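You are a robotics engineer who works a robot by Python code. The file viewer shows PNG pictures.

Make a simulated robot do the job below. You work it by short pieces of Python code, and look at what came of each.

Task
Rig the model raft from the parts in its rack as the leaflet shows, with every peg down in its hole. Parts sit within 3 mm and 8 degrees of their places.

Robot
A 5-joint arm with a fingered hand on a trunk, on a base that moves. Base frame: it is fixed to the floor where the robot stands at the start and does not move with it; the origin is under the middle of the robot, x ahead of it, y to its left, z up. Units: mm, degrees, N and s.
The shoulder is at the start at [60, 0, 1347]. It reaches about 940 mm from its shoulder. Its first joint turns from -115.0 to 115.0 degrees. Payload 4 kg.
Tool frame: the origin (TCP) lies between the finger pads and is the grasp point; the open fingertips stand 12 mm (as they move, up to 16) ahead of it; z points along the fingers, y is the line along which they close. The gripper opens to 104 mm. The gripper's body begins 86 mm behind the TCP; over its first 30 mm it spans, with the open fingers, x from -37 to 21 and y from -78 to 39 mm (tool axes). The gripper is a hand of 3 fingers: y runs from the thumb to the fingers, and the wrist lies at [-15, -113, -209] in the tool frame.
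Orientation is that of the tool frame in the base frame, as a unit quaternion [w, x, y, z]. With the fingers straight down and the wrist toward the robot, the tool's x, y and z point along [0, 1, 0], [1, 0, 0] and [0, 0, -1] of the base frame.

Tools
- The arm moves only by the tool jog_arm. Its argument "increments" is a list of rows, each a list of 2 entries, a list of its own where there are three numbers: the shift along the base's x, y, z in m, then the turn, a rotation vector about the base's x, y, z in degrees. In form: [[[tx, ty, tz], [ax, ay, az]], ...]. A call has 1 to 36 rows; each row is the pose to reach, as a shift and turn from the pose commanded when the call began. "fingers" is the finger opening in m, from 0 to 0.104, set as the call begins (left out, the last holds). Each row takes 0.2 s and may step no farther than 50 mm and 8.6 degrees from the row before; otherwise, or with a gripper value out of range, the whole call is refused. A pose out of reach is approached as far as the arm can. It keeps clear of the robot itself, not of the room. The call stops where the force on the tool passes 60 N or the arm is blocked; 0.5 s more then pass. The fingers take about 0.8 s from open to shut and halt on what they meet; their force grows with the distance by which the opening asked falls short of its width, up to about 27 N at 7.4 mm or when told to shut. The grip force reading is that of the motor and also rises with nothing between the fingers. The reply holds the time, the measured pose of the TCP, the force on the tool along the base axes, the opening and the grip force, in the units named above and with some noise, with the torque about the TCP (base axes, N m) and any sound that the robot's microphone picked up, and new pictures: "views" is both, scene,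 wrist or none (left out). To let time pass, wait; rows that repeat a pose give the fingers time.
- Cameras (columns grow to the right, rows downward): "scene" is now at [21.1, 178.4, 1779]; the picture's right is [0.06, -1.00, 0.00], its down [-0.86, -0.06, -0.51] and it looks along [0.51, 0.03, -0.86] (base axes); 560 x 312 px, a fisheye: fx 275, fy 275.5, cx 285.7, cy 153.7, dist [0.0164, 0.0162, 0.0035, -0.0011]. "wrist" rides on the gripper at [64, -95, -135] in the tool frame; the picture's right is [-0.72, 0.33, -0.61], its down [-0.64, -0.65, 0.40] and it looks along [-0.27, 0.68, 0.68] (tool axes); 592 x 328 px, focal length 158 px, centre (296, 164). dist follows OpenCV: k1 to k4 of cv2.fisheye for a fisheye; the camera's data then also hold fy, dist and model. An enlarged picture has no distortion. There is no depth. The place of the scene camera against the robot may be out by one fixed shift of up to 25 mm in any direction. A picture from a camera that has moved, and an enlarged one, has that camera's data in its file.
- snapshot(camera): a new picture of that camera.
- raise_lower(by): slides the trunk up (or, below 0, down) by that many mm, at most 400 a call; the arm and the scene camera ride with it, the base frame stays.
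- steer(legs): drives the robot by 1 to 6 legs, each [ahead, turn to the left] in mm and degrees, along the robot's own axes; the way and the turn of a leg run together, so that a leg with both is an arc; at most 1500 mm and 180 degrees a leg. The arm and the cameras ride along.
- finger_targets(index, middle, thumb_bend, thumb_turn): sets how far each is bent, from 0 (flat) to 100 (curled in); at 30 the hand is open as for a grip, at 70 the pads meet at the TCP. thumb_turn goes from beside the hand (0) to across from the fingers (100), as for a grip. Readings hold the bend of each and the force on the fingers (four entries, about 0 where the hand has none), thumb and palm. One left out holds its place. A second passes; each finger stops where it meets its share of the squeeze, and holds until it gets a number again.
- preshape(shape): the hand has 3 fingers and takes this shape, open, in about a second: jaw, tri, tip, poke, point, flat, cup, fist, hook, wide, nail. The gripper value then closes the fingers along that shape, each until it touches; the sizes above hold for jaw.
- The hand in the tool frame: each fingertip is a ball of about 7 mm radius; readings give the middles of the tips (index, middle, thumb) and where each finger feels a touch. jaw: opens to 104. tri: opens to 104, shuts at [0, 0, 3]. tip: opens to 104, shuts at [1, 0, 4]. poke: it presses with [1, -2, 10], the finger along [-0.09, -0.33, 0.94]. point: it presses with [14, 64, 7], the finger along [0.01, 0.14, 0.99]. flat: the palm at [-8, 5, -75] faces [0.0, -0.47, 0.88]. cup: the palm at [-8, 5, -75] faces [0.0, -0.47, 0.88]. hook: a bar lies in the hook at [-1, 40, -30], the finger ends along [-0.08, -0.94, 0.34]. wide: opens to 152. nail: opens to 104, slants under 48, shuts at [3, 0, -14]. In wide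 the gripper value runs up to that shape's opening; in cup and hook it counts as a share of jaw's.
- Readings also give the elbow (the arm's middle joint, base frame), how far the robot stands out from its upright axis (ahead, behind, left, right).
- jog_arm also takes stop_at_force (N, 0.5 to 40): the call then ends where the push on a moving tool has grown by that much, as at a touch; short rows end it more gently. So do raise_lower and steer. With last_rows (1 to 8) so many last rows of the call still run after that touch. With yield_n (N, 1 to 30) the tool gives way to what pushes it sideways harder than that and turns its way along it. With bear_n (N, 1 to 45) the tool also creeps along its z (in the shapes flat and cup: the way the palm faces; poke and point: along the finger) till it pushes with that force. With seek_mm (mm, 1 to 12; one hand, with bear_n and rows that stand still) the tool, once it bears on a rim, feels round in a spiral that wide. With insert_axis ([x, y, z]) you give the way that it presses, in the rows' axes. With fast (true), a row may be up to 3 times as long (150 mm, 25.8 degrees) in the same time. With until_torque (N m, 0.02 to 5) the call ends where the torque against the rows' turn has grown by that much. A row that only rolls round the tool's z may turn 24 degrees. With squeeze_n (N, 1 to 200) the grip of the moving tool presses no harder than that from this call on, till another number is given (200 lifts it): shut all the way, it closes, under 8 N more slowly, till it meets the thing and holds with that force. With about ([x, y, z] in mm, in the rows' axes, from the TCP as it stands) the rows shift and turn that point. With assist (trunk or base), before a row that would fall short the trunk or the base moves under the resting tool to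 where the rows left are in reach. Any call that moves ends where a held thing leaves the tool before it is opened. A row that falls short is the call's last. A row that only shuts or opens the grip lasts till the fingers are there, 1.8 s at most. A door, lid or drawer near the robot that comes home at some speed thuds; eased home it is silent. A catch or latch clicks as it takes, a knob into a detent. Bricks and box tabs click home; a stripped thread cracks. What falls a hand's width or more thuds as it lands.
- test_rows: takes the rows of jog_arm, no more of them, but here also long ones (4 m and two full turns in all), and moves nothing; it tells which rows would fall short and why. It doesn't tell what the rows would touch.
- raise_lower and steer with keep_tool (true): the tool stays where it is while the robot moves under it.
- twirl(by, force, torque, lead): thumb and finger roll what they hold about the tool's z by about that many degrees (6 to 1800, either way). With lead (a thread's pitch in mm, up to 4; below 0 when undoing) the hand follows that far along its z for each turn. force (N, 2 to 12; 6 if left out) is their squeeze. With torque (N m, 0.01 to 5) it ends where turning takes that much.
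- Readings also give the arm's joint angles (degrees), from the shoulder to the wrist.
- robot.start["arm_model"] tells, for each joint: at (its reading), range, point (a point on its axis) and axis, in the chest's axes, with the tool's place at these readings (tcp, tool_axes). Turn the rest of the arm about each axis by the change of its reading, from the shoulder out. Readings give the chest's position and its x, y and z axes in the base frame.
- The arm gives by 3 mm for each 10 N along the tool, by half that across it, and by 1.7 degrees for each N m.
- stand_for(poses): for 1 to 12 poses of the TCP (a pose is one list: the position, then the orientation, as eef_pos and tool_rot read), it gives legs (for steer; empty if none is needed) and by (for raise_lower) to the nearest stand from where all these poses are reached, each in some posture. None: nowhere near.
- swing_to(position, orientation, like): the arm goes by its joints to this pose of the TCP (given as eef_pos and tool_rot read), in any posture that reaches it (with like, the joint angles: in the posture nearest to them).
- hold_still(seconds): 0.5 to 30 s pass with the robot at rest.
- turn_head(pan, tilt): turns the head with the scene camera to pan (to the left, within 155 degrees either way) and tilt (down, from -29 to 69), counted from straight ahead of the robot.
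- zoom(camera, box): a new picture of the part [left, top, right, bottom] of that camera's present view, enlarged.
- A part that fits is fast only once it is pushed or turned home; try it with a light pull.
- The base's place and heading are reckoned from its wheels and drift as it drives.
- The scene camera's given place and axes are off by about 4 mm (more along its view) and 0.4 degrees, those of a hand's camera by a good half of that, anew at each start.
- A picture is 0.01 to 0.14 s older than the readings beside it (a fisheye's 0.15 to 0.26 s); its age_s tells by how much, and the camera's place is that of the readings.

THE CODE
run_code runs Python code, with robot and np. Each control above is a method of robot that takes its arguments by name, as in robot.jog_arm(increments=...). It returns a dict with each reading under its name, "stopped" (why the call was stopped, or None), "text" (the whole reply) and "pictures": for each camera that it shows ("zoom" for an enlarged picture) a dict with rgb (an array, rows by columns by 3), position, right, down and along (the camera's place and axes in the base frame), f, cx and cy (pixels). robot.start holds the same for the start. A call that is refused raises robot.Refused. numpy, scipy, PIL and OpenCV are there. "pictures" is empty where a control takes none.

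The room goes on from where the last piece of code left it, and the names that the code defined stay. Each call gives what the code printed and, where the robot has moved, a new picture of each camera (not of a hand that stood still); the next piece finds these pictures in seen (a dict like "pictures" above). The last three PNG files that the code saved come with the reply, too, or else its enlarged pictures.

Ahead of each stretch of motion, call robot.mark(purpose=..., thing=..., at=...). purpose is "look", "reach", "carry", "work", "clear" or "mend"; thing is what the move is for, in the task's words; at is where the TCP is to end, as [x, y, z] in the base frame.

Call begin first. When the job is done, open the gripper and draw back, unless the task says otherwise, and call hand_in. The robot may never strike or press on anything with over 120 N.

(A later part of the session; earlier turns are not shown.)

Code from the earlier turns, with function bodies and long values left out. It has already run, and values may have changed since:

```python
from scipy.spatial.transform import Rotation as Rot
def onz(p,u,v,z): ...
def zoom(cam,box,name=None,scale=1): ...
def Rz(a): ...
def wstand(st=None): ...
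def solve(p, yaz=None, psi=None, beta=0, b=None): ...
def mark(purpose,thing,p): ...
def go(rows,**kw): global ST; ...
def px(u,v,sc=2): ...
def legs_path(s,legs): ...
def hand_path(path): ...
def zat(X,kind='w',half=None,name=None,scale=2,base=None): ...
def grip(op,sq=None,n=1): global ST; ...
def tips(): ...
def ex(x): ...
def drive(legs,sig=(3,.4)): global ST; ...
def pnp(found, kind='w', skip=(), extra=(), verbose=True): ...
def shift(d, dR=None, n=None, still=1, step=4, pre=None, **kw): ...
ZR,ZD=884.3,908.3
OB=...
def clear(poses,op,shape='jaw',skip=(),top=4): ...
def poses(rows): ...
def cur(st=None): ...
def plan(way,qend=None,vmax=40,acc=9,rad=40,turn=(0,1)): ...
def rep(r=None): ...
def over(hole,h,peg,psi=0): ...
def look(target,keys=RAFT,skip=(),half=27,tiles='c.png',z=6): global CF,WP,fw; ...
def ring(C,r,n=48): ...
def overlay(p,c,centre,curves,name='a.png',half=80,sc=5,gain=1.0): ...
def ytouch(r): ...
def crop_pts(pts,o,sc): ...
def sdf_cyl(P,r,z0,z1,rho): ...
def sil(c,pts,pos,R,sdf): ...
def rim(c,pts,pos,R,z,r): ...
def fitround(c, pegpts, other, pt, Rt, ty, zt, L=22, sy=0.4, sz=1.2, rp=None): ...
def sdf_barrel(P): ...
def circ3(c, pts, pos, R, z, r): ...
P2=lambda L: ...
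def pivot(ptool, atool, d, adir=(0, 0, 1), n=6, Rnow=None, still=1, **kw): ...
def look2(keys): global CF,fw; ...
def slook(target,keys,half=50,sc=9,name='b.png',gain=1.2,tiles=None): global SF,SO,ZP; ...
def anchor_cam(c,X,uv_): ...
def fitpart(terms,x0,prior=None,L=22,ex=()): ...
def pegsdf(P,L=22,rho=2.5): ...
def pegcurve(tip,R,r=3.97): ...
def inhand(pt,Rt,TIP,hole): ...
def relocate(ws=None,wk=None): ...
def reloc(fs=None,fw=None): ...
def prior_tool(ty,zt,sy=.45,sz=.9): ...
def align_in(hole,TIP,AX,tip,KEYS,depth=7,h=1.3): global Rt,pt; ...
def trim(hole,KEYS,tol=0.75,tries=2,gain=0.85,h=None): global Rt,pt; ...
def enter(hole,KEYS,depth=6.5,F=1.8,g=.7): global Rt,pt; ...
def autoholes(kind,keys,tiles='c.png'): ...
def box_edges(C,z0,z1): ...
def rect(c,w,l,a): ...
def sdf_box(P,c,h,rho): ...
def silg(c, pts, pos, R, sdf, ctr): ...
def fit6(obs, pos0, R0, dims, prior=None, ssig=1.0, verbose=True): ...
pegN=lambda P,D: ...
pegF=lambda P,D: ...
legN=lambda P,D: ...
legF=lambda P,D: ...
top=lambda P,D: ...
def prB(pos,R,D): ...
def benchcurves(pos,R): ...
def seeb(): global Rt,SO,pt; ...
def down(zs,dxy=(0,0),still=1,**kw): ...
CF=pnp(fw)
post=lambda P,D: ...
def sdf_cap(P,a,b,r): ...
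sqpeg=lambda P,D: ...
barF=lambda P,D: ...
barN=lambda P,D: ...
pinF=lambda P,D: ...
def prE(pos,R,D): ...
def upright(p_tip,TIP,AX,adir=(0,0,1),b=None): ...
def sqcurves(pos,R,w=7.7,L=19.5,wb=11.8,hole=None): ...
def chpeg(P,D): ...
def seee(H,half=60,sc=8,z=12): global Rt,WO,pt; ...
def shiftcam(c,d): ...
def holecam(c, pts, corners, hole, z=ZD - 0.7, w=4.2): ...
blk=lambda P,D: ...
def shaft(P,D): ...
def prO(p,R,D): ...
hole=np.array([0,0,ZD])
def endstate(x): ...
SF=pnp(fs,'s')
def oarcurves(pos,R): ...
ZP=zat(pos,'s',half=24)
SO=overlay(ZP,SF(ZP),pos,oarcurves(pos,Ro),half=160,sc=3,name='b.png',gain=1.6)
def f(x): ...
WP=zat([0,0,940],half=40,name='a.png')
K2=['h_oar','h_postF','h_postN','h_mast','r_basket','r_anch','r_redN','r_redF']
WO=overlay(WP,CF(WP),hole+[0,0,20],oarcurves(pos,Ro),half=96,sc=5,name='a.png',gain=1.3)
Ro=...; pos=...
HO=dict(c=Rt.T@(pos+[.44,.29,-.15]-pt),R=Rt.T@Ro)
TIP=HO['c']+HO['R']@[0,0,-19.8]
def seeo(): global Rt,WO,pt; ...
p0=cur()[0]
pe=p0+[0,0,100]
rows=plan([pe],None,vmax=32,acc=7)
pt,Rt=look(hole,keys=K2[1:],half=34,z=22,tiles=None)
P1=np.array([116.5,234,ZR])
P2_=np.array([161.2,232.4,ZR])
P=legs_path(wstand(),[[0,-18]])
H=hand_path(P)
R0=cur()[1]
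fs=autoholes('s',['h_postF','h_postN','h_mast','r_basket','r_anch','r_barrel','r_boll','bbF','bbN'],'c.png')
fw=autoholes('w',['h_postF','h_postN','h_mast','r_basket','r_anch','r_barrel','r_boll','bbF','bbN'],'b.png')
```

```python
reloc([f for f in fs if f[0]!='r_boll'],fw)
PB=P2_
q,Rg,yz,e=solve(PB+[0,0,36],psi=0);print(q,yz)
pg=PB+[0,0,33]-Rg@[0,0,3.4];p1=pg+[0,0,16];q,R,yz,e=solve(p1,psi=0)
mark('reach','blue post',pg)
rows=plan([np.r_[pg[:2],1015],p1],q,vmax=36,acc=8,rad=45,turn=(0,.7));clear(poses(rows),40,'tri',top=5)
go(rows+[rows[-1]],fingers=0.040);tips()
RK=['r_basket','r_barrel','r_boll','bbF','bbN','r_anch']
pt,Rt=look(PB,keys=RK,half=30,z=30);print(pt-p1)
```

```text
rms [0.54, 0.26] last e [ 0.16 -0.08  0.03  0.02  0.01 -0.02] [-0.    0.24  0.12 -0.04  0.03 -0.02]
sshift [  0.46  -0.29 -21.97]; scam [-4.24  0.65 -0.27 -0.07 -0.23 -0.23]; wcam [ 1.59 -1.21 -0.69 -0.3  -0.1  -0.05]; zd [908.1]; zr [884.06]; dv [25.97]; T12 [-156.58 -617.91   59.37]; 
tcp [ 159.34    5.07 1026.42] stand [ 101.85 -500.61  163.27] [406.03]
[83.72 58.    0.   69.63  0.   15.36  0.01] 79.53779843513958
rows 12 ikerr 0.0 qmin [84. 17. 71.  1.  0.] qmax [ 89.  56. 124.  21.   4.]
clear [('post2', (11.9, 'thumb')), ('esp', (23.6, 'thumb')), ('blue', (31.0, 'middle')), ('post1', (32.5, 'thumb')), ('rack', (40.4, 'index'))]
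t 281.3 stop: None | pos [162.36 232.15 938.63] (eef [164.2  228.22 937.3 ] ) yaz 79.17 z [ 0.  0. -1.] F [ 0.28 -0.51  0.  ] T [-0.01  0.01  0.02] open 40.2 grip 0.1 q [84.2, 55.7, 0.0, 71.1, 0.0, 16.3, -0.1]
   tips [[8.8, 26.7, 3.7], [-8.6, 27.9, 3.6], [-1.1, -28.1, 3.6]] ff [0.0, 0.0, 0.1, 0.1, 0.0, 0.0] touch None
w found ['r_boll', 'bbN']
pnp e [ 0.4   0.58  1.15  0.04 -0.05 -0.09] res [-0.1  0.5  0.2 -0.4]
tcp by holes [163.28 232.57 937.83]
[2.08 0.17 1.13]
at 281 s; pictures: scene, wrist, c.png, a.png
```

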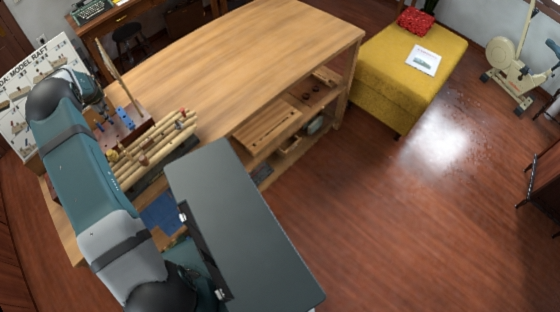

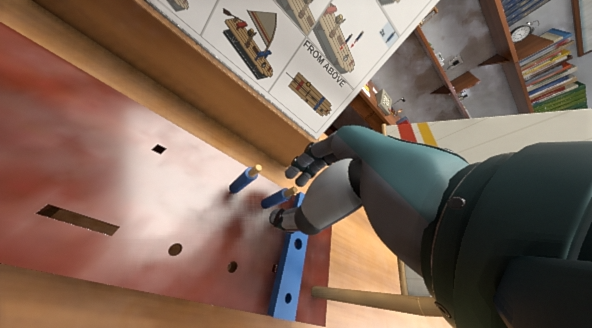

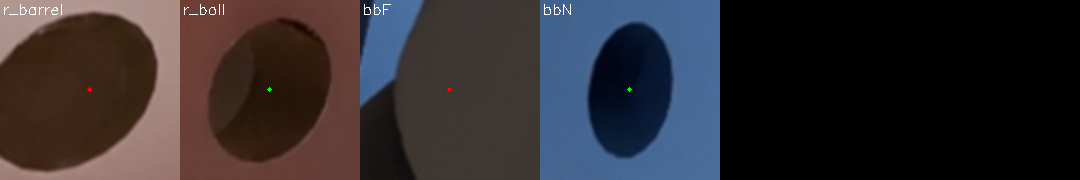

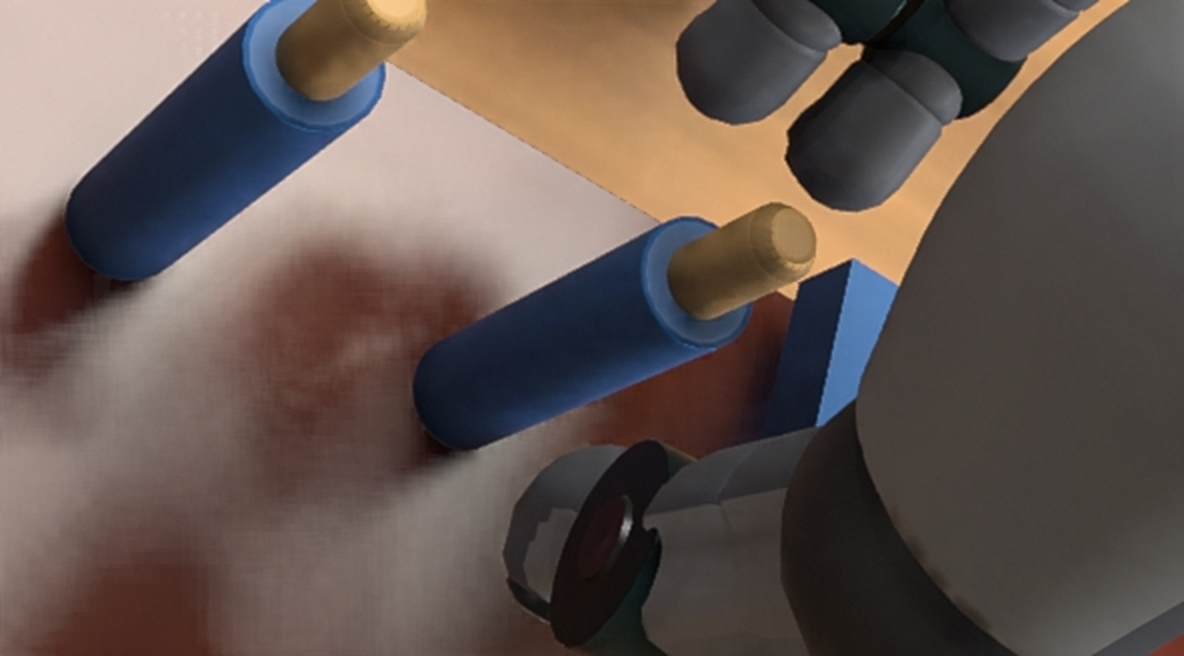

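```python
body_=lambda P,D:sdf_cyl(P,D['r'],0,D['H'],.4)
pin=lambda P,D:sdf_cyl(P,D['rp'],30,D['Hp'],D['rho'])
DP=dict(r=(7,.3),H=(49,1.5),rp=(3.9,.2),Hp=(66,1.5),rho=(2,.5))
c1=CF(WP)
obs=[(c1,P2([(650,231),(550,284),(445,338),(420,362),(413,390),(422,425),(445,445),(470,450),(550,417),(650,375),(725,342),(748,320),(665,221),(690,216)]),body_,[0,0,25],.2,0),
(c1,P2([(725,225),(760,207),(785,203),(808,218),(816,245),(808,272),(790,284),(760,298)]),pin,[0,0,58],.2,0)]
pp=lambda p,R,D:np.r_[(p[2]-ZR)/.1,R[:2,2]/.01]
pos,Rq,D=fit6(obs,PB,np.eye(3),DP,pp);PB=pos;DPf=D
obs=[(c1,P2([(245,24),(160,103),(80,180),(66,212),(73,248),(100,273),(130,281),(160,270),(250,199),(350,125),(380,95),(385,68)]),body_,[0,0,25],.2,0)]
pos1,_,_=fit6(obs,P1,np.eye(3),{k:(v,.1) for k,v in D.items()},pp)
z=zoom('wrist',[255,190,335,325],'a.png',2)
z=zoom('wrist',[300,262,400,325],'b.png',2)
```

```text
pos [161.3  232.26 884.3 ] rot [-0.17  0.09  0.  ] sd [0.15 0.15 0.1  0.38 0.36 8.  ] scene off [ 0. -0.  0.] {'r': np.float64(6.85), 'H': np.float64(50.55), 'rp': np.float64(3.95), 'Hp': np.float64(65.98), 'rho': np.float64(2.01)}
    [-0.03 -0.06  0.07 -0.09 -0.07  0.1   0.04  0.06 -0.11 -0.06 -0.16  0.04  0.16  0.04]
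    [-0.08 -0.04 -0.    0.08 -0.08  0.    0.06  0.12]
    prior [0.  0.2 0.3]
pos [116.22 233.38 884.3 ] rot [-0.37  0.08 -0.  ] sd [0.12 0.16 0.1  0.39 0.22 8.  ] scene off [-0.  0. -0.] {'r': np.float64(6.8), 'H': np.float64(50.56), 'rp': np.float64(3.95), 'Hp': np.float64(65.98), 'rho': np.float64(2.01)}
    [-0.08  0.05 -0.01 -0.11  0.    0.04  0.2  -0.09 -0.27 -0.03  0.07  0.03]
    prior [0.  0.1 0.6]
at 281 s; pictures: a.png, b.png
```

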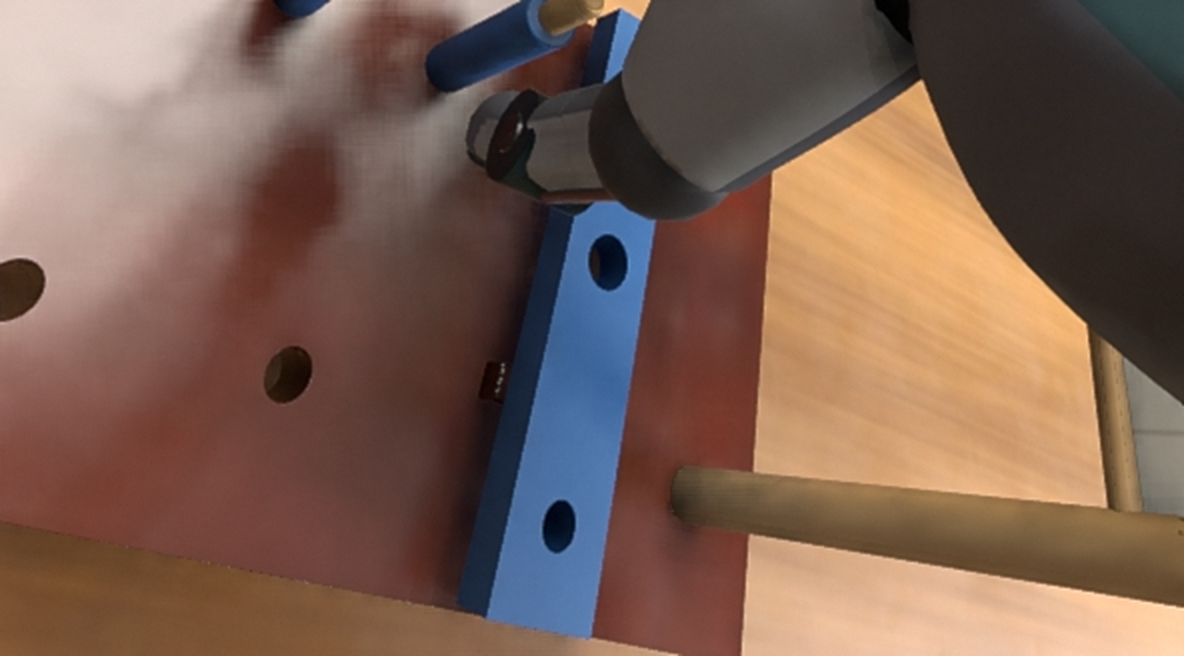

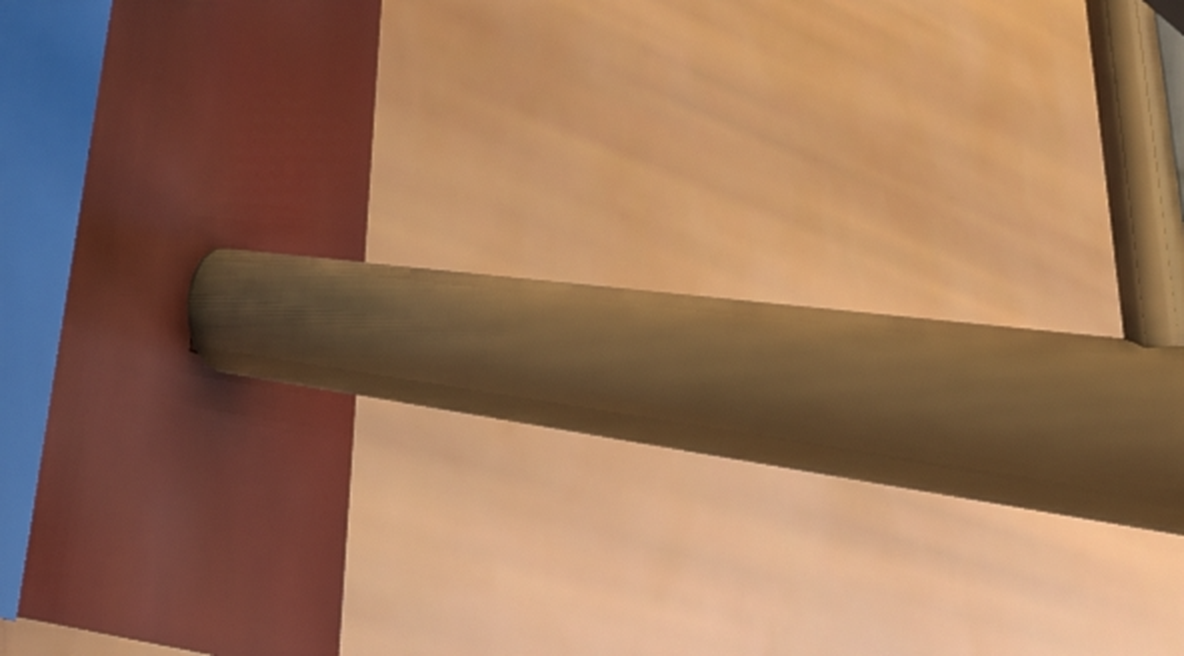

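```python
MOBS=[(CF(z),P2([(230,250),(365,263),(700,297),(1100,337),(235,375),(355,395),(700,453),(1180,534),(190,300),(197,265)]),P2([(1087,5),(1124,335),(1157,15),(1182,200)]))]
P1=pos1
pg=PB+[0,0,32]-Rt@[0,.9,3.4];d=pg-pt;print(d)
shift(d,pre=[np.r_[d[:2],-7]],n=3,still=1,stop_at_force=3)
pt,Rt=look(PB,keys=['r_boll','bbN','bbM'],half=30,z=30,tiles=None);print(pt-pg)
d=(pg-pt)*[1,1,0]
if np.linalg.norm(d)>.9: shift(d*.85,n=1,still=3,fingers=0.0,squeeze_n=7);tips()
else: grip(0.0,7,n=2)
pt,Rt=look(PB,keys=['r_boll','bbN','bbM'],half=30,z=30,tiles=None);print(pt-pg)
```

```text
[ -2.15  -1.2  -18.13]
t 282.7 stop: None | pos [160.39 231.24 918.34] (eef [162.16 227.34 917.9 ] ) yaz 79.41 z [ 0. -0. -1.] F [ 0.81 -0.01  0.5 ] T [0.01 0.   0.02] open 40.2 grip 0.1 q [84.0, 57.4, 0.0, 71.2, 0.0, 14.4, 0.1]
w found ['r_boll', 'bbN', 'bbM']
pnp e [ 0.62 -0.73 -0.34  0.04  0.01 -0.01] res [ 0.1  0.3 -0.5 -0.   0.5 -0.4]
tcp by holes [160.34 231.81 919.3 ]
[-0.78  0.44 -0.41]
t 284.9 stop: None | pos [160.1  231.37 918.11] (eef [161.77 227.45 917.7 ] ) yaz 79.42 z [ 0. -0. -1.] F [ 0.34 -0.2   0.  ] T [ 0.   -0.04  0.01] open 5.7 grip 5.1 q [84.0, 57.4, 0.0, 71.2, 0.0, 14.4, 0.1]
tips [[8.2, 7.9, 4.6], [-9.3, 9.8, 3.9], [0.6, -11.6, 2.6]] ff [1.9, 3.1, 0.1, 0.1, 4.3, 0.1] touch [[5.2, 4.5, 4.0], [-4.6, 5.5, 4.7], [0.1, -6.3, 3.5]]
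w found ['r_boll', 'bbN', 'bbM']
pnp e [ 0.49 -0.81 -0.33  0.04  0.01 -0.01] res [ 0.1  0.3 -0.5 -0.   0.5 -0.4]
tcp by holes [159.92 231.99 919.02]
[-1.2   0.61 -0.68]
at 285 s; pictures: scene, wrist, a.png
```

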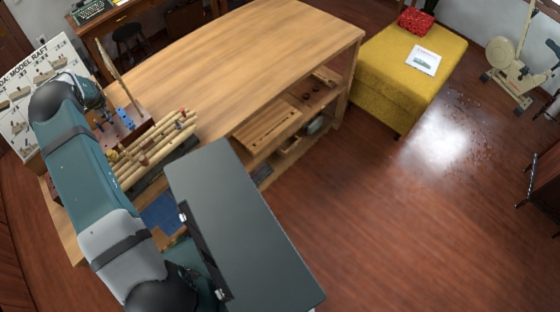

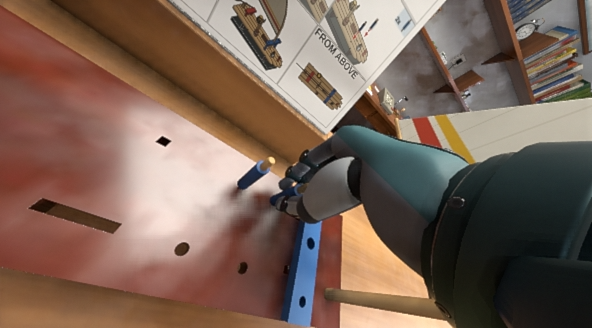

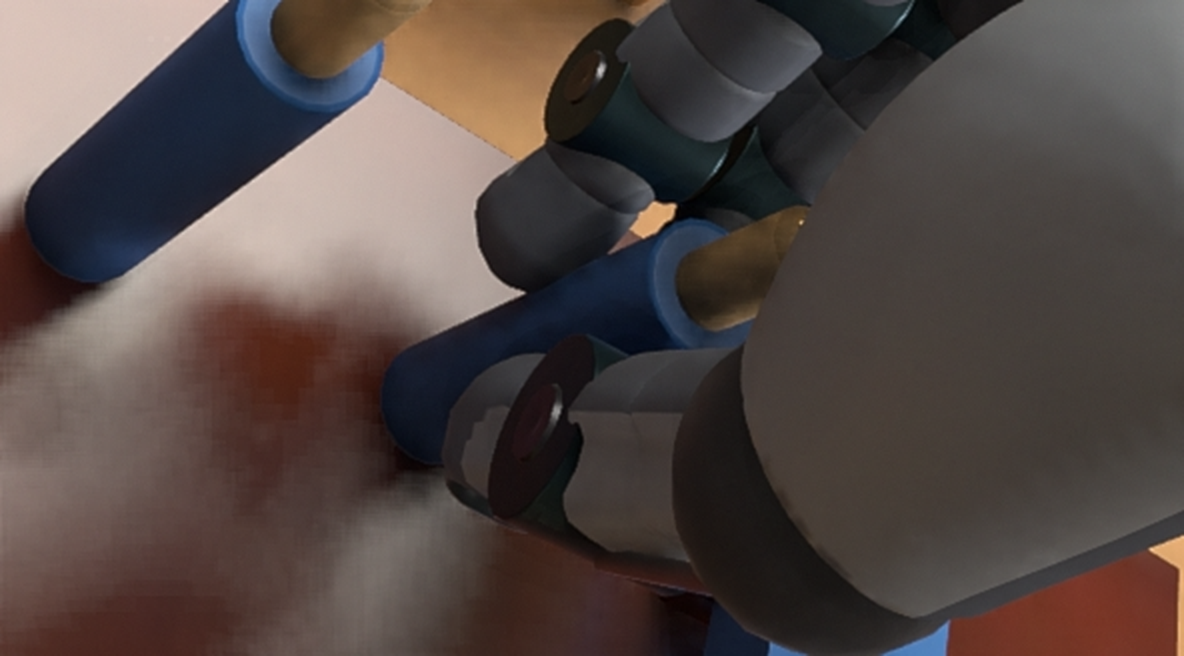

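```python
HP=dict(c=Rt.T@(PB-pt),R=Rt.T);TIP=HP['c']+HP['R']@[0,0,-19.8];AX=HP['R'][:,2];print(HP['c'])
del OB['post2']
hole=np.array([270,52,ZD]);ph,Rh,q=upright(hole+[0,0,11],TIP,AX);print(ph,q)
mark('carry','blue post',ph-[0,0,31])
p0=cur()[0]
rows=plan([p0+[0,0,72],np.array([178,78,996]),ph+[0,0,20],ph],q,vmax=34,acc=4.5,rad=[36,60,18],turn=(.2,.9))
PS=poses(rows);clear(PS,14,'tri',top=5);print(np.array([p+R@TIP for p,R in PS[::4]]).round())
go(rows+[rows[-1]]);tips()
K3=['h_postF','h_postN','h_mast','r_boll','bbN','bbM','bbF']
pt,Rt=look(hole,keys=K3,half=27,z=26);print(pt+Rt@TIP)
slook(hole+[0,0,22],['h_postF','h_postN','h_mast','r_barrel','r_boll'],half=96,sc=5,name='b.png',gain=1.3);print(SO)
```

```text
[-1.28  0.51 34.72]
[268.6   52.06 973.82] [ 97.46  32.46   0.   108.41   0.     2.11  -0.05]
rows 16 ikerr 0.0 qmin [84. 29. 71.  2. -0.] qmax [ 98.  57. 110.  19.   0.]
clear [('rack', (21.8, 'index')), ('blue', (22.3, 'middle')), ('post1', (27.4, 'thumb')), ('esp', (49.8, 'thumb')), ('mast', (50.3, 'wrist'))]
[[161. 232. 864.]
 [161. 232. 877.]
 [162. 231. 907.]
 [165. 199. 937.]
 [173. 137. 939.]
 [198.  80. 941.]
 [241.  60. 940.]
 [268.  53. 932.]
 [270.  52. 919.]]
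t 288.4 stop: None | pos [267.05  51.61 975.68] (eef [267.19  47.3  974.3 ] ) yaz 65.46 z [-0.  0. -1.] F [ 0.   0.  -0.2] T [0.02 0.03 0.01] open 6.5 grip 7.2 q [97.9, 32.0, 0.0, 109.3, 0.0, 1.8, 0.1]
  * touch: [[5.2, 5.1, 4.0], [-5.9, 5.6, 4.2], [0.6, -5.3, 3.2]]
   tips [[8.2, 7.9, 4.6], [-9.3, 9.8, 3.9], [0.6, -11.6, 2.6]] ff [3.1, 4.5, 0.2, 0.1, 6.3, 0.0] touch [[5.2, 5.1, 4.0], [-5.9, 5.6, 4.2], [0.6, -5.3, 3.2]]
w found ['h_postN', 'h_mast', 'r_boll', 'bbN', 'bbM', 'bbF']
pnp e [-0.55  0.46  1.07 -0.02  0.13  0.03] res [-0.2  0.5 -0.4 -0.8  0.1  1.2  0.6  0.   0.2 -0.7 -0.3 -0.3]
tcp by holes [267.64  51.73 974.64]
[269.04  51.75 920.12]
s found ['h_postF', 'h_postN', 'h_mast', 'r_boll']
pnp e [-0.3   0.53  0.61 -0.03  0.03 -0.01] res [-0.2  0.1  0.   0.2 -0.3 -0.1  0.4 -0. ]
(190, 190)
at 288 s; pictures: scene, wrist, c.png, a.png, b.png
```

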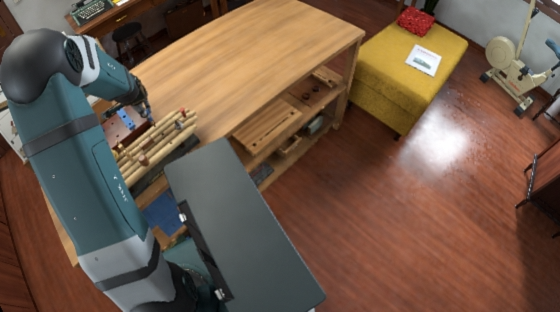

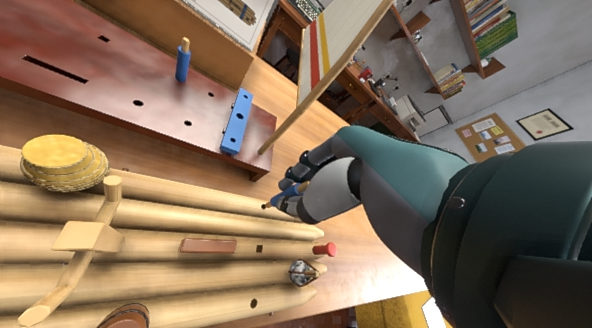

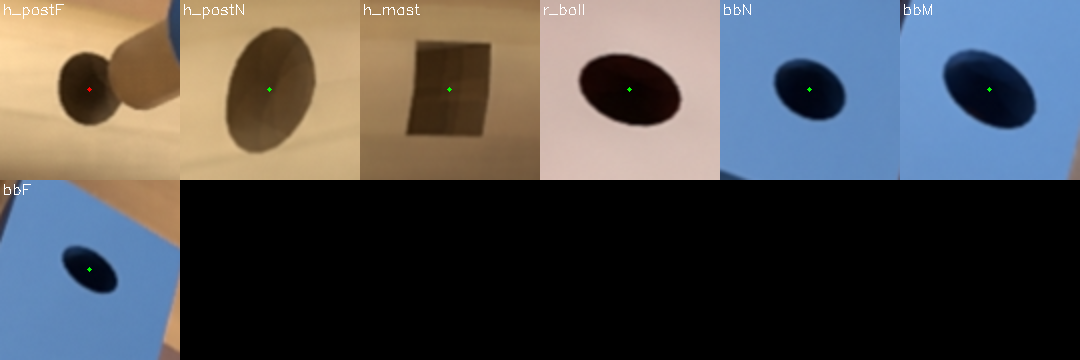

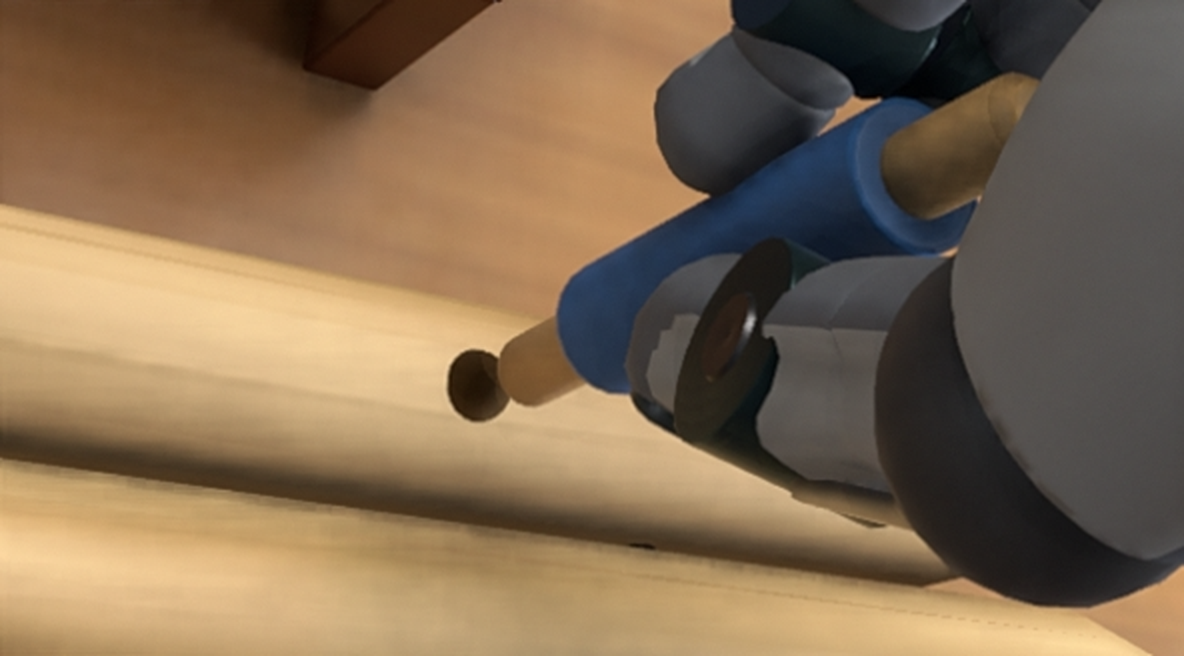

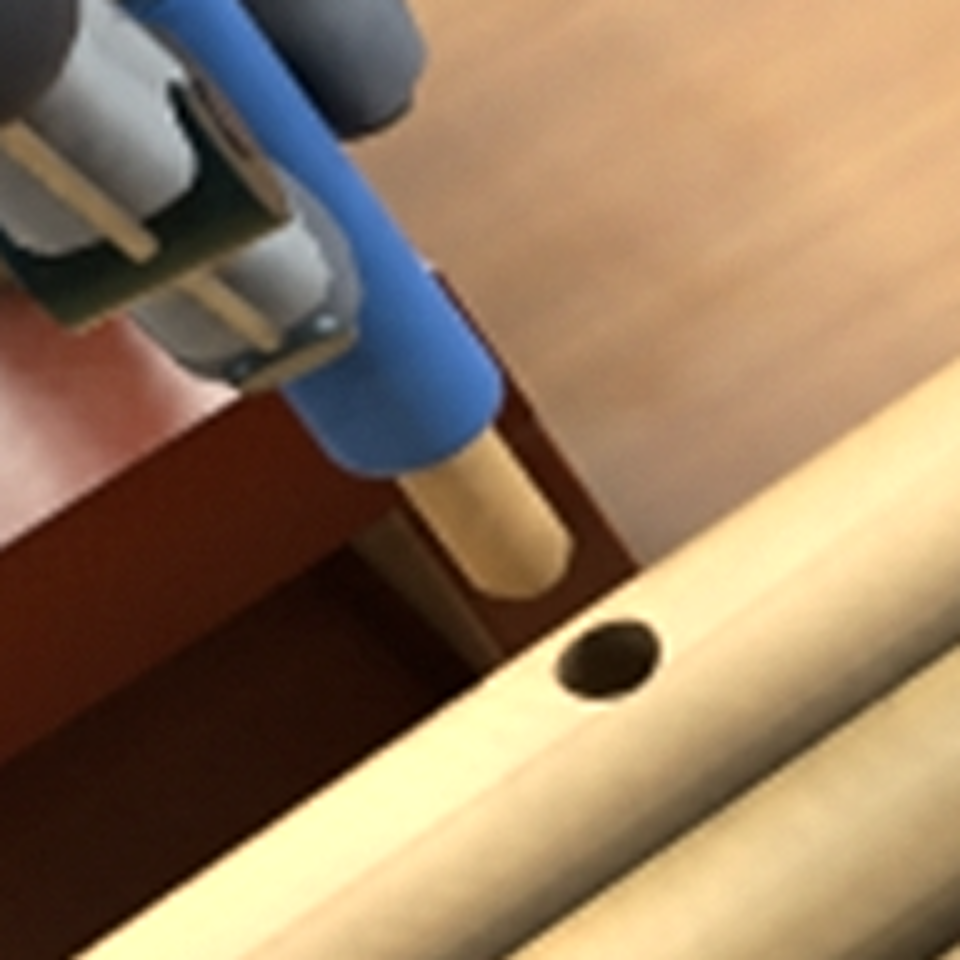

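```python
rpeg=lambda P,D:sdf_cyl(P,D['rp'],-D['L'],10,D['rho'])
def centrecam(c,a,hole):
    e=onz(c,*a,ZD-.3)-np.r_[hole[:2],ZD-.3];print('hole err',e[:2]);return shiftcam(c,-e)
cw=centrecam(CF(WP),px(478.5,385.5),hole);cs_=centrecam(SF(ZP),crop_pts([(609,660)],SO,5)[0],hole)
obs=[(cw,P2([(553,317),(520,337),(503,350),(497,370),(503,393),(525,405),(545,402),(582,384)]),rpeg,[0,0,-10],.15,0),
(cw,P2([(700,201),(640,237),(580,271),(561,295),(558,325),(570,360),(595,386),(620,394),(760,168),(830,130),(880,102),(910,98),(940,250),(965,230),(975,205)]),body_,[0,0,25],.15,0),
(cw,P2([(930,113),(990,80),(1020,72),(975,200)]),pin,[0,0,58],.15,0),
(cs_,crop_pts([(402,482),(440,538),(475,585),(500,598),(530,599),(558,583),(571,555),(568,530),(530,480),(497,432)],SO,5),rpeg,[0,0,-10],.2,1),
(cs_,crop_pts([(290,398),(335,462),(370,475),(420,472),(470,443),(498,410),(498,372),(430,272),(340,142),(250,12)],SO,5),body_,[0,0,15],.2,1)]
DP=dict(r=(6.85,.15),H=(50.5,.4),rp=(3.92,.1),Hp=(66,.5),rho=(2,.3),L=(19.9,.3))
def prP(p,R,D):
    o=Rt.T@(p+R@[0,0,31]-pt);return np.array([(o[1]-.9)/.6,(o[2]-3.7)/.8])
pos,Rq,D=fit6(obs,pt+Rt@HP['c'],np.eye(3),DP,prP,ssig=.2)
tp=pos-Rq[:,2]*D['L'];print('tip',tp,'model',pt+Rt@TIP)
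```

```text
hole err [ 0.22 -0.07]
hole err [0.06 0.04]
pos [268.56  50.69 940.92] rot [-1.6  -0.14 -0.  ] sd [0.19 0.13 0.35 0.16 0.23 8.  ] scene off [0.13 0.36 0.47] {'r': np.float64(6.84), 'H': np.float64(50.07), 'rp': np.float64(3.91), 'Hp': np.float64(65.8), 'rho': np.float64(2.16), 'L': np.float64(19.8)}
    [-0.01 -0.22 -0.09 -0.03  0.15 -0.06 -0.11 -0.12]
    [ 0.11 -0.07 -0.05  0.1   0.01 -0.05  0.06  0.13  0.05 -0.07 -0.06  0.11 -0.07 -0.16 -0.08]
    [-0.    0.04 -0.04  0.34]
    [-0.05  0.11  0.07 -0.06  0.03 -0.03 -0.09  0.22  0.07  0.14]
    [ 0.02  0.21 -0.03 -0.04 -0.26 -0.1  -0.11 -0.01  0.09  0.18]
    prior [-1.2 -1.2]
tip [268.61  50.14 921.13] model [269.04  51.75 920.12]
at 288 s; pictures: none, as the robot has not moved
```

```python
HP=dict(c=Rt.T@(pos+[.22,-.07,0]-pt),R=Rt.T@Rq);TIP=HP['c']+HP['R']@[0,0,-19.8];AX=HP['R'][:,2]
pivot(TIP,AX,hole+[0,0,2.2]-tp,n=4,Rnow=Rt,still=1);tips()
def postcurves(pos,R,hole): return [(pos+(np.vstack([ring([0,0,-19.8+2.1*(1-np.sin(a))],3.9-2.1*(1-np.cos(a)),24) for a in (0,.8)]))@R.T,(0,0,255)),(pos+ring([0,0,0],6.85,30)@R.T,(0,255,255)),(ring(hole-[0,0,.3],4.2,30),(0,255,0))]
def seep(keys,skeys):
    global pt,Rt,WO,SO,SF,ZP
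    pt,Rt=look(hole,keys=keys,half=27,z=20,tiles=None);pos,R=pt+Rt@HP['c'],Rt@HP['R'];print('tip',pt+Rt@TIP,'axis',np.degrees(R[:2,2]))
    WO=overlay(WP,CF(WP),hole+[0,0,8],postcurves(pos,R,hole),half=60,sc=8,name='a.png',gain=1.1)
    fs=autoholes('s',skeys,None);SF=pnp(fs,'s');ZP=zat(hole+[0,0,8],'s',half=22);SO=overlay(ZP,SF(ZP),hole+[0,0,8],postcurves(pos,R,hole),half=60,sc=8,name='b.png',gain=1.1);print(WO,SO)
seep(K3[1:],['h_postN','h_mast','r_boll'])
```

```text
q end [ 98.1   33.16 110.31  -1.76   1.38]
t 289.6 stop: None | pos [269.38  52.7  965.  ] (eef [268.96  49.51 962.3 ] ) yaz 64.17 z [-0.    0.03 -1.  ] F [-0.36 -0.6  -0.6 ] T [-0.01 -0.01 -0.05] open 6.5 grip 7.2 q [98.0, 33.3, 0.0, 109.9, 0.0, -1.4, 1.4]
  * touch: [[5.2, 4.4, 3.9], [-6.1, 6.4, 4.5], [-0.7, -6.4, 3.0]]
   tips [[8.2, 7.9, 4.6], [-9.3, 9.8, 3.9], [0.6, -11.6, 2.6]] ff [3.0, 4.5, 0.0, 0.0, 6.2, 0.0] touch [[5.2, 4.4, 3.9], [-6.1, 6.4, 4.5], [-0.7, -6.4, 3.0]]
w found ['h_postN', 'h_mast', 'r_boll', 'bbN', 'bbM', 'bbF']
pnp e [-1.29  0.18  1.11  0.    0.06 -0.01] res [ 0.   0.4 -0.5 -0.7  0.1  0.8  0.6  0.1  0.4 -0.5 -0.6 -0.3]
tcp by holes [269.17  53.16 963.51]
tip [270.23  52.79 909.96] axis [-0.01  0.18]
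s found ['h_postN', 'h_mast', 'r_boll']
pnp e [-0.12  0.6   0.49 -0.03  0.03 -0.01] res [ 0.   0.2 -0.4 -0.1  0.3 -0.1]
(213, 117) (231, 223)
at 290 s; pictures: scene, wrist, a.png, b.png
```

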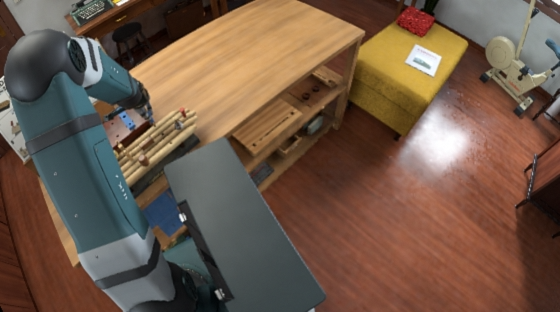

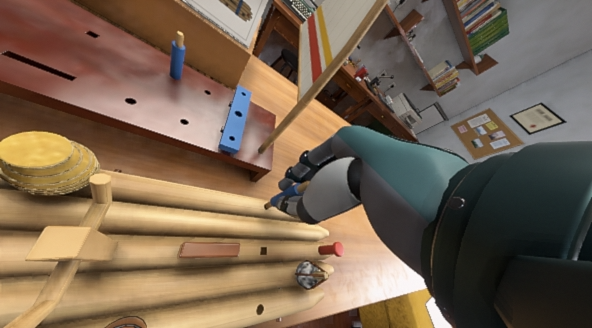

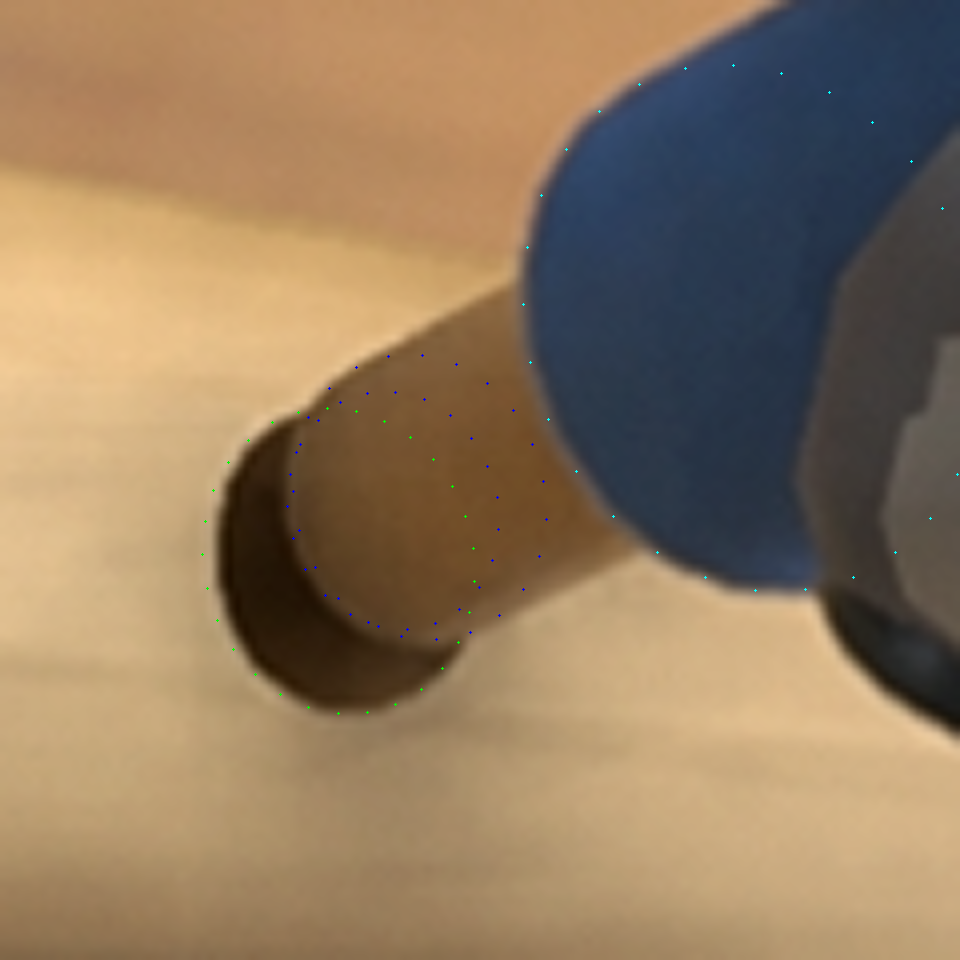

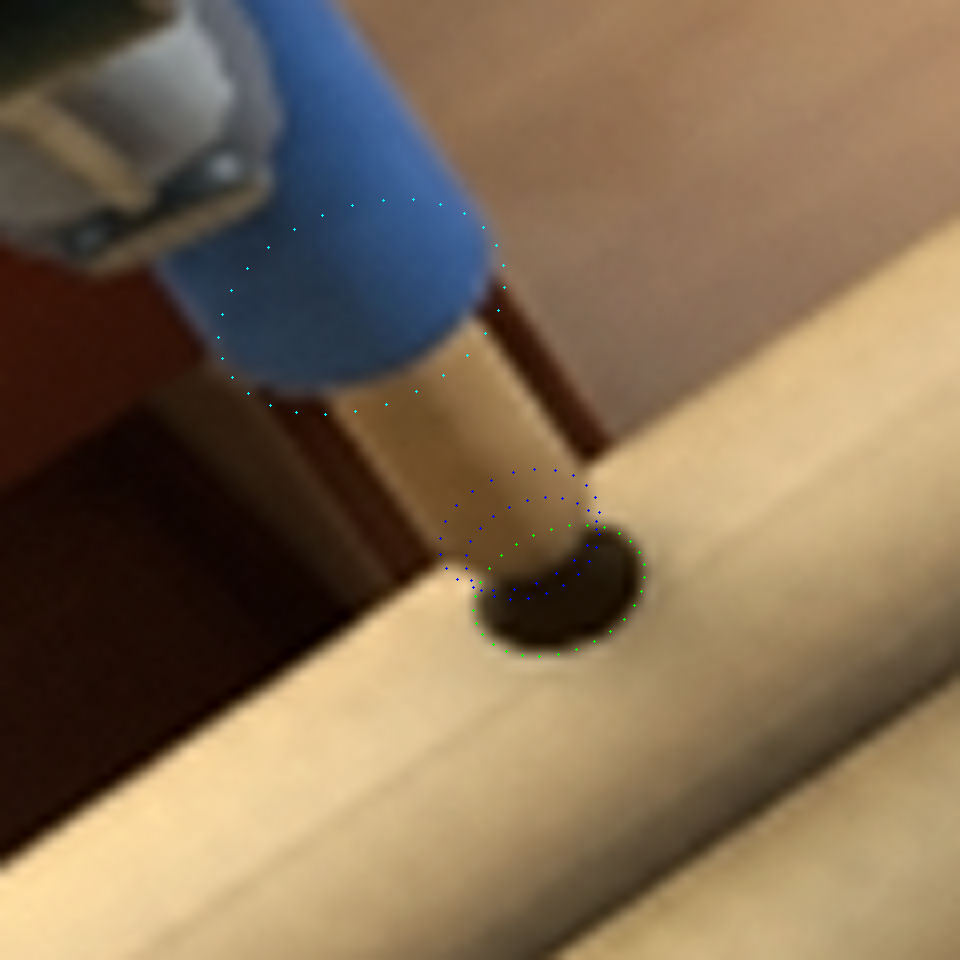

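```python
down([-.2,.6,1.6,2.6,3.6,4.7,5.8,7],dxy=(-.3,-.9),stop_at_force=1.8);tips()
seep(K3[1:],['h_postN','h_mast','r_boll'])
```

```text
t 291.7 stop: None | pos [268.59  51.76 956.82] (eef [268.45  48.06 956.  ] ) yaz 64.13 z [-0.    0.02 -1.  ] F [ 0.07 -0.27 -0.1 ] T [ 0.02 -0.05 -0.02] open 5.9 grip 7.0 q [98.1, 34.1, 0.0, 110.2, 0.0, -2.4, 1.3]
  * touch: [[5.7, 4.2, 3.7], [-6.0, 5.8, 3.9], [-1.5, -6.5, 3.0]]
   tips [[8.2, 7.9, 4.6], [-9.3, 9.8, 3.9], [-1.1, -11.9, 3.2]] ff [2.8, 4.7, 0.0, 0.0, 6.1, 0.1] touch [[5.7, 4.2, 3.7], [-6.0, 5.8, 3.9], [-1.5, -6.5, 3.0]]
w found ['h_postN', 'h_mast', 'r_boll', 'bbN', 'bbM', 'bbF']
pnp e [-0.02  0.41  0.32  0.03  0.08 -0.01] res [ 0.1  0.4 -0.6 -0.6  0.   0.9  0.7  0.1  0.4 -0.5 -0.5 -0.4]
tcp by holes [269.06  51.64 956.58]
tip [270.14  51.21 903.04] axis [-0.04  0.25]
s found ['h_postN', 'h_mast', 'r_boll']
pnp e [-0.26  0.58  0.56 -0.03  0.03 -0.01] res [-0.   0.2 -0.3 -0.1  0.4 -0. ]
(206, 120) (231, 223)
at 292 s; pictures: scene, wrist, a.png, b.png
```

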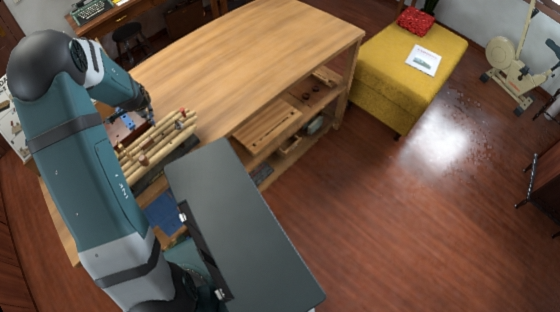

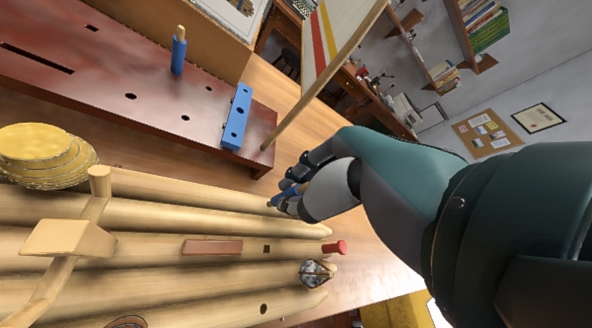

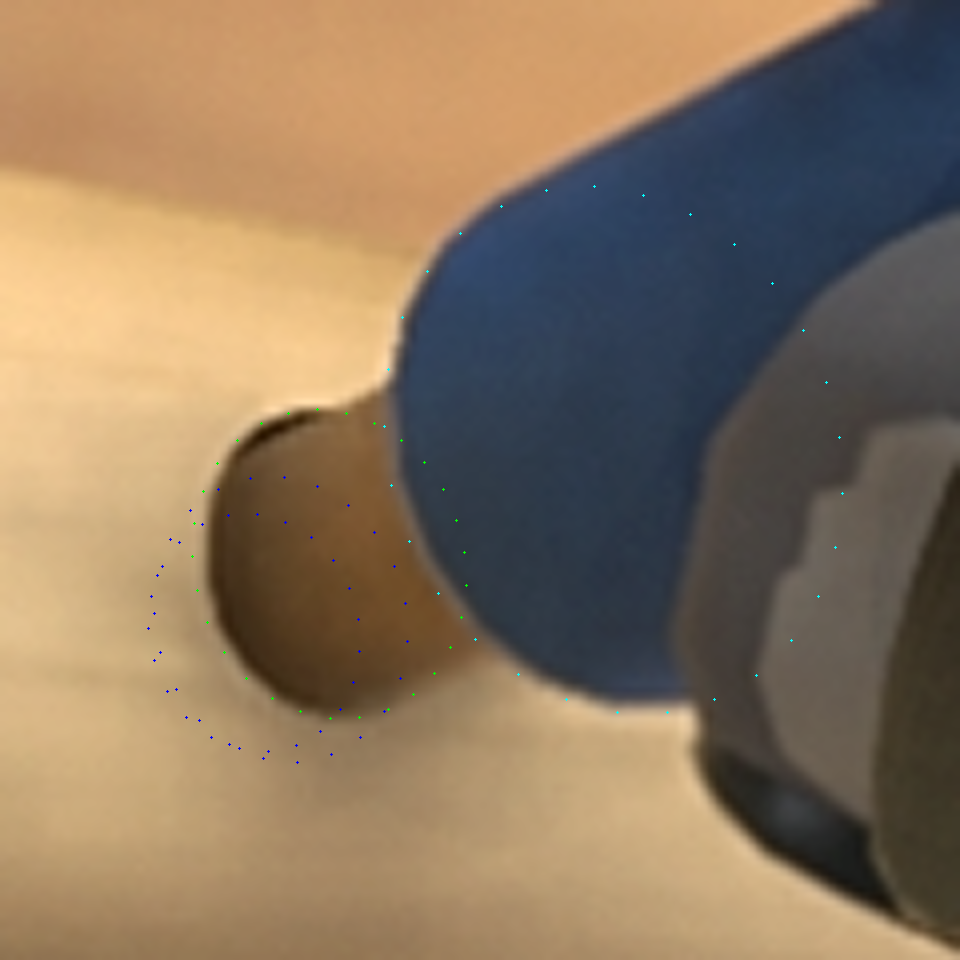

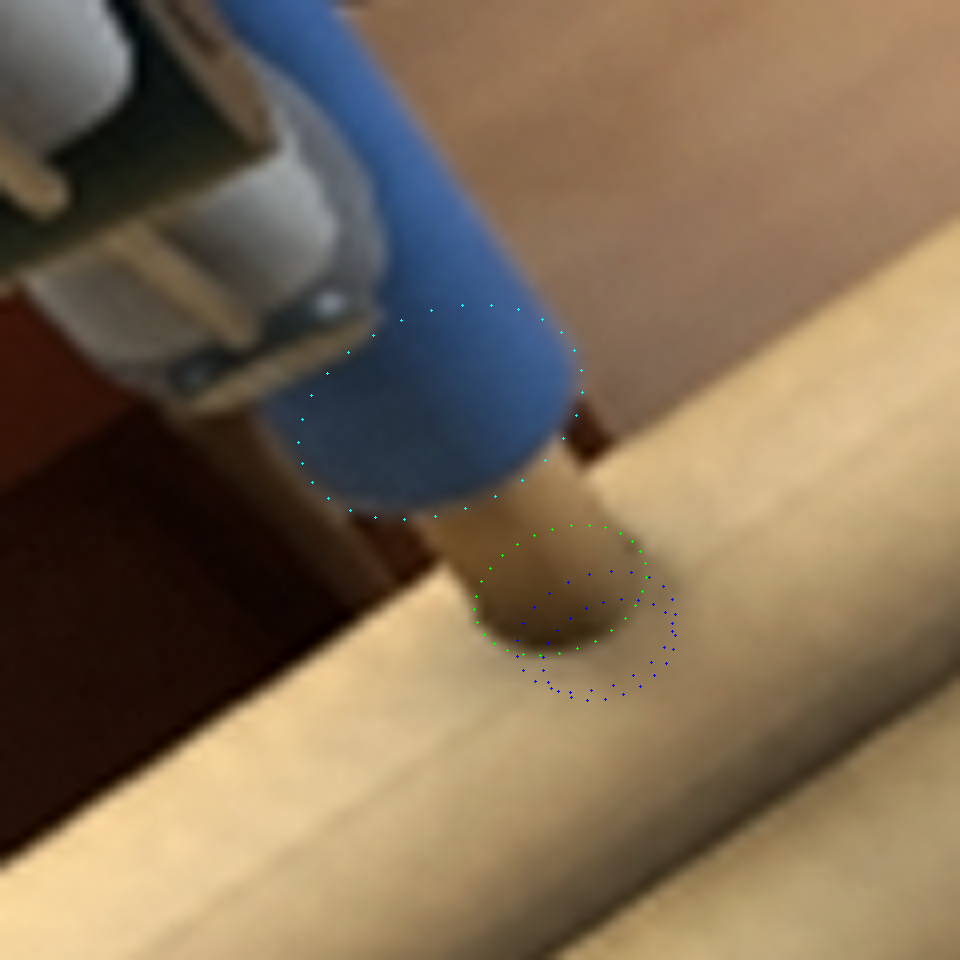

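```python
down([2,4.5,7,9.5,11.8,13.3,14.5,15.5],dxy=(0,.4),stop_at_force=2.6);tips()
seep(K3[1:],['h_postN','h_mast','r_boll'])
zs=(pt+Rt@HP['c'])[2];print('shoulder z',zs)
if zs<910:
    mark('clear','blue post',cur()[0]+[0,0,55]);grip(0.036)
```

```text
t 293.7 stop: None | pos [269.36  53.08 942.51] (eef [268.51  49.54 941.8 ] ) yaz 64.25 z [-0.    0.03 -1.  ] F [-0.02 -0.22  2.2 ] T [-0.04 -0.   -0.01] open 5.4 grip 6.8 q [98.1, 36.0, 0.0, 109.9, 0.0, -4.1, 1.4]
  * touch: [[5.1, 4.8, 4.2], [-5.7, 7.0, 3.5], [-0.3, -5.8, 2.8]]
   tips [[8.2, 7.9, 4.6], [-9.3, 9.8, 3.9], [-0.5, -12.0, 2.5]] ff [3.2, 4.6, 0.0, 0.1, 6.1, 0.1] touch [[5.1, 4.8, 4.2], [-5.7, 7.0, 3.5], [-0.3, -5.8, 2.8]]
w found ['h_postN', 'h_mast', 'r_boll', 'bbN', 'bbM', 'bbF']
pnp e [-0.81  0.75 -0.13 -0.02  0.15  0.04] res [ 0.   0.5 -0.7 -0.8  0.2  1.1  0.7 -0.1  0.4 -0.6 -0.6 -0.4]
tcp by holes [269.22  52.33 942.01]
tip [270.24  51.97 888.46] axis [0.04 0.18]
s found ['h_postN', 'h_mast', 'r_boll']
pnp e [-0.22  0.6   0.58 -0.03  0.04 -0.01] res [-0.   0.2 -0.3 -0.   0.4 -0.1]
(206, 116) (231, 223)
shoulder z 908.2627373530091
t 295.0 stop: None | pos [268.19  51.72 942.15] (eef [269.15  49.05 941.6 ] ) yaz 64.06 z [-0.    0.02 -1.  ] F [-0.1  -0.76 -0.5 ] T [-0.02 -0.01 -0.01] open 34.8 grip 0.2 q [98.1, 36.1, 0.0, 110.0, 0.0, -4.2, 1.4]
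tips [[7.9, 25.0, 4.0], [-9.0, 25.2, 4.1], [0.6, -27.2, 3.1]] ff [0.0, 0.0, 0.0, 0.0, 0.0, 0.0] touch None
at 295 s; pictures: scene, wrist, a.png, b.png
```

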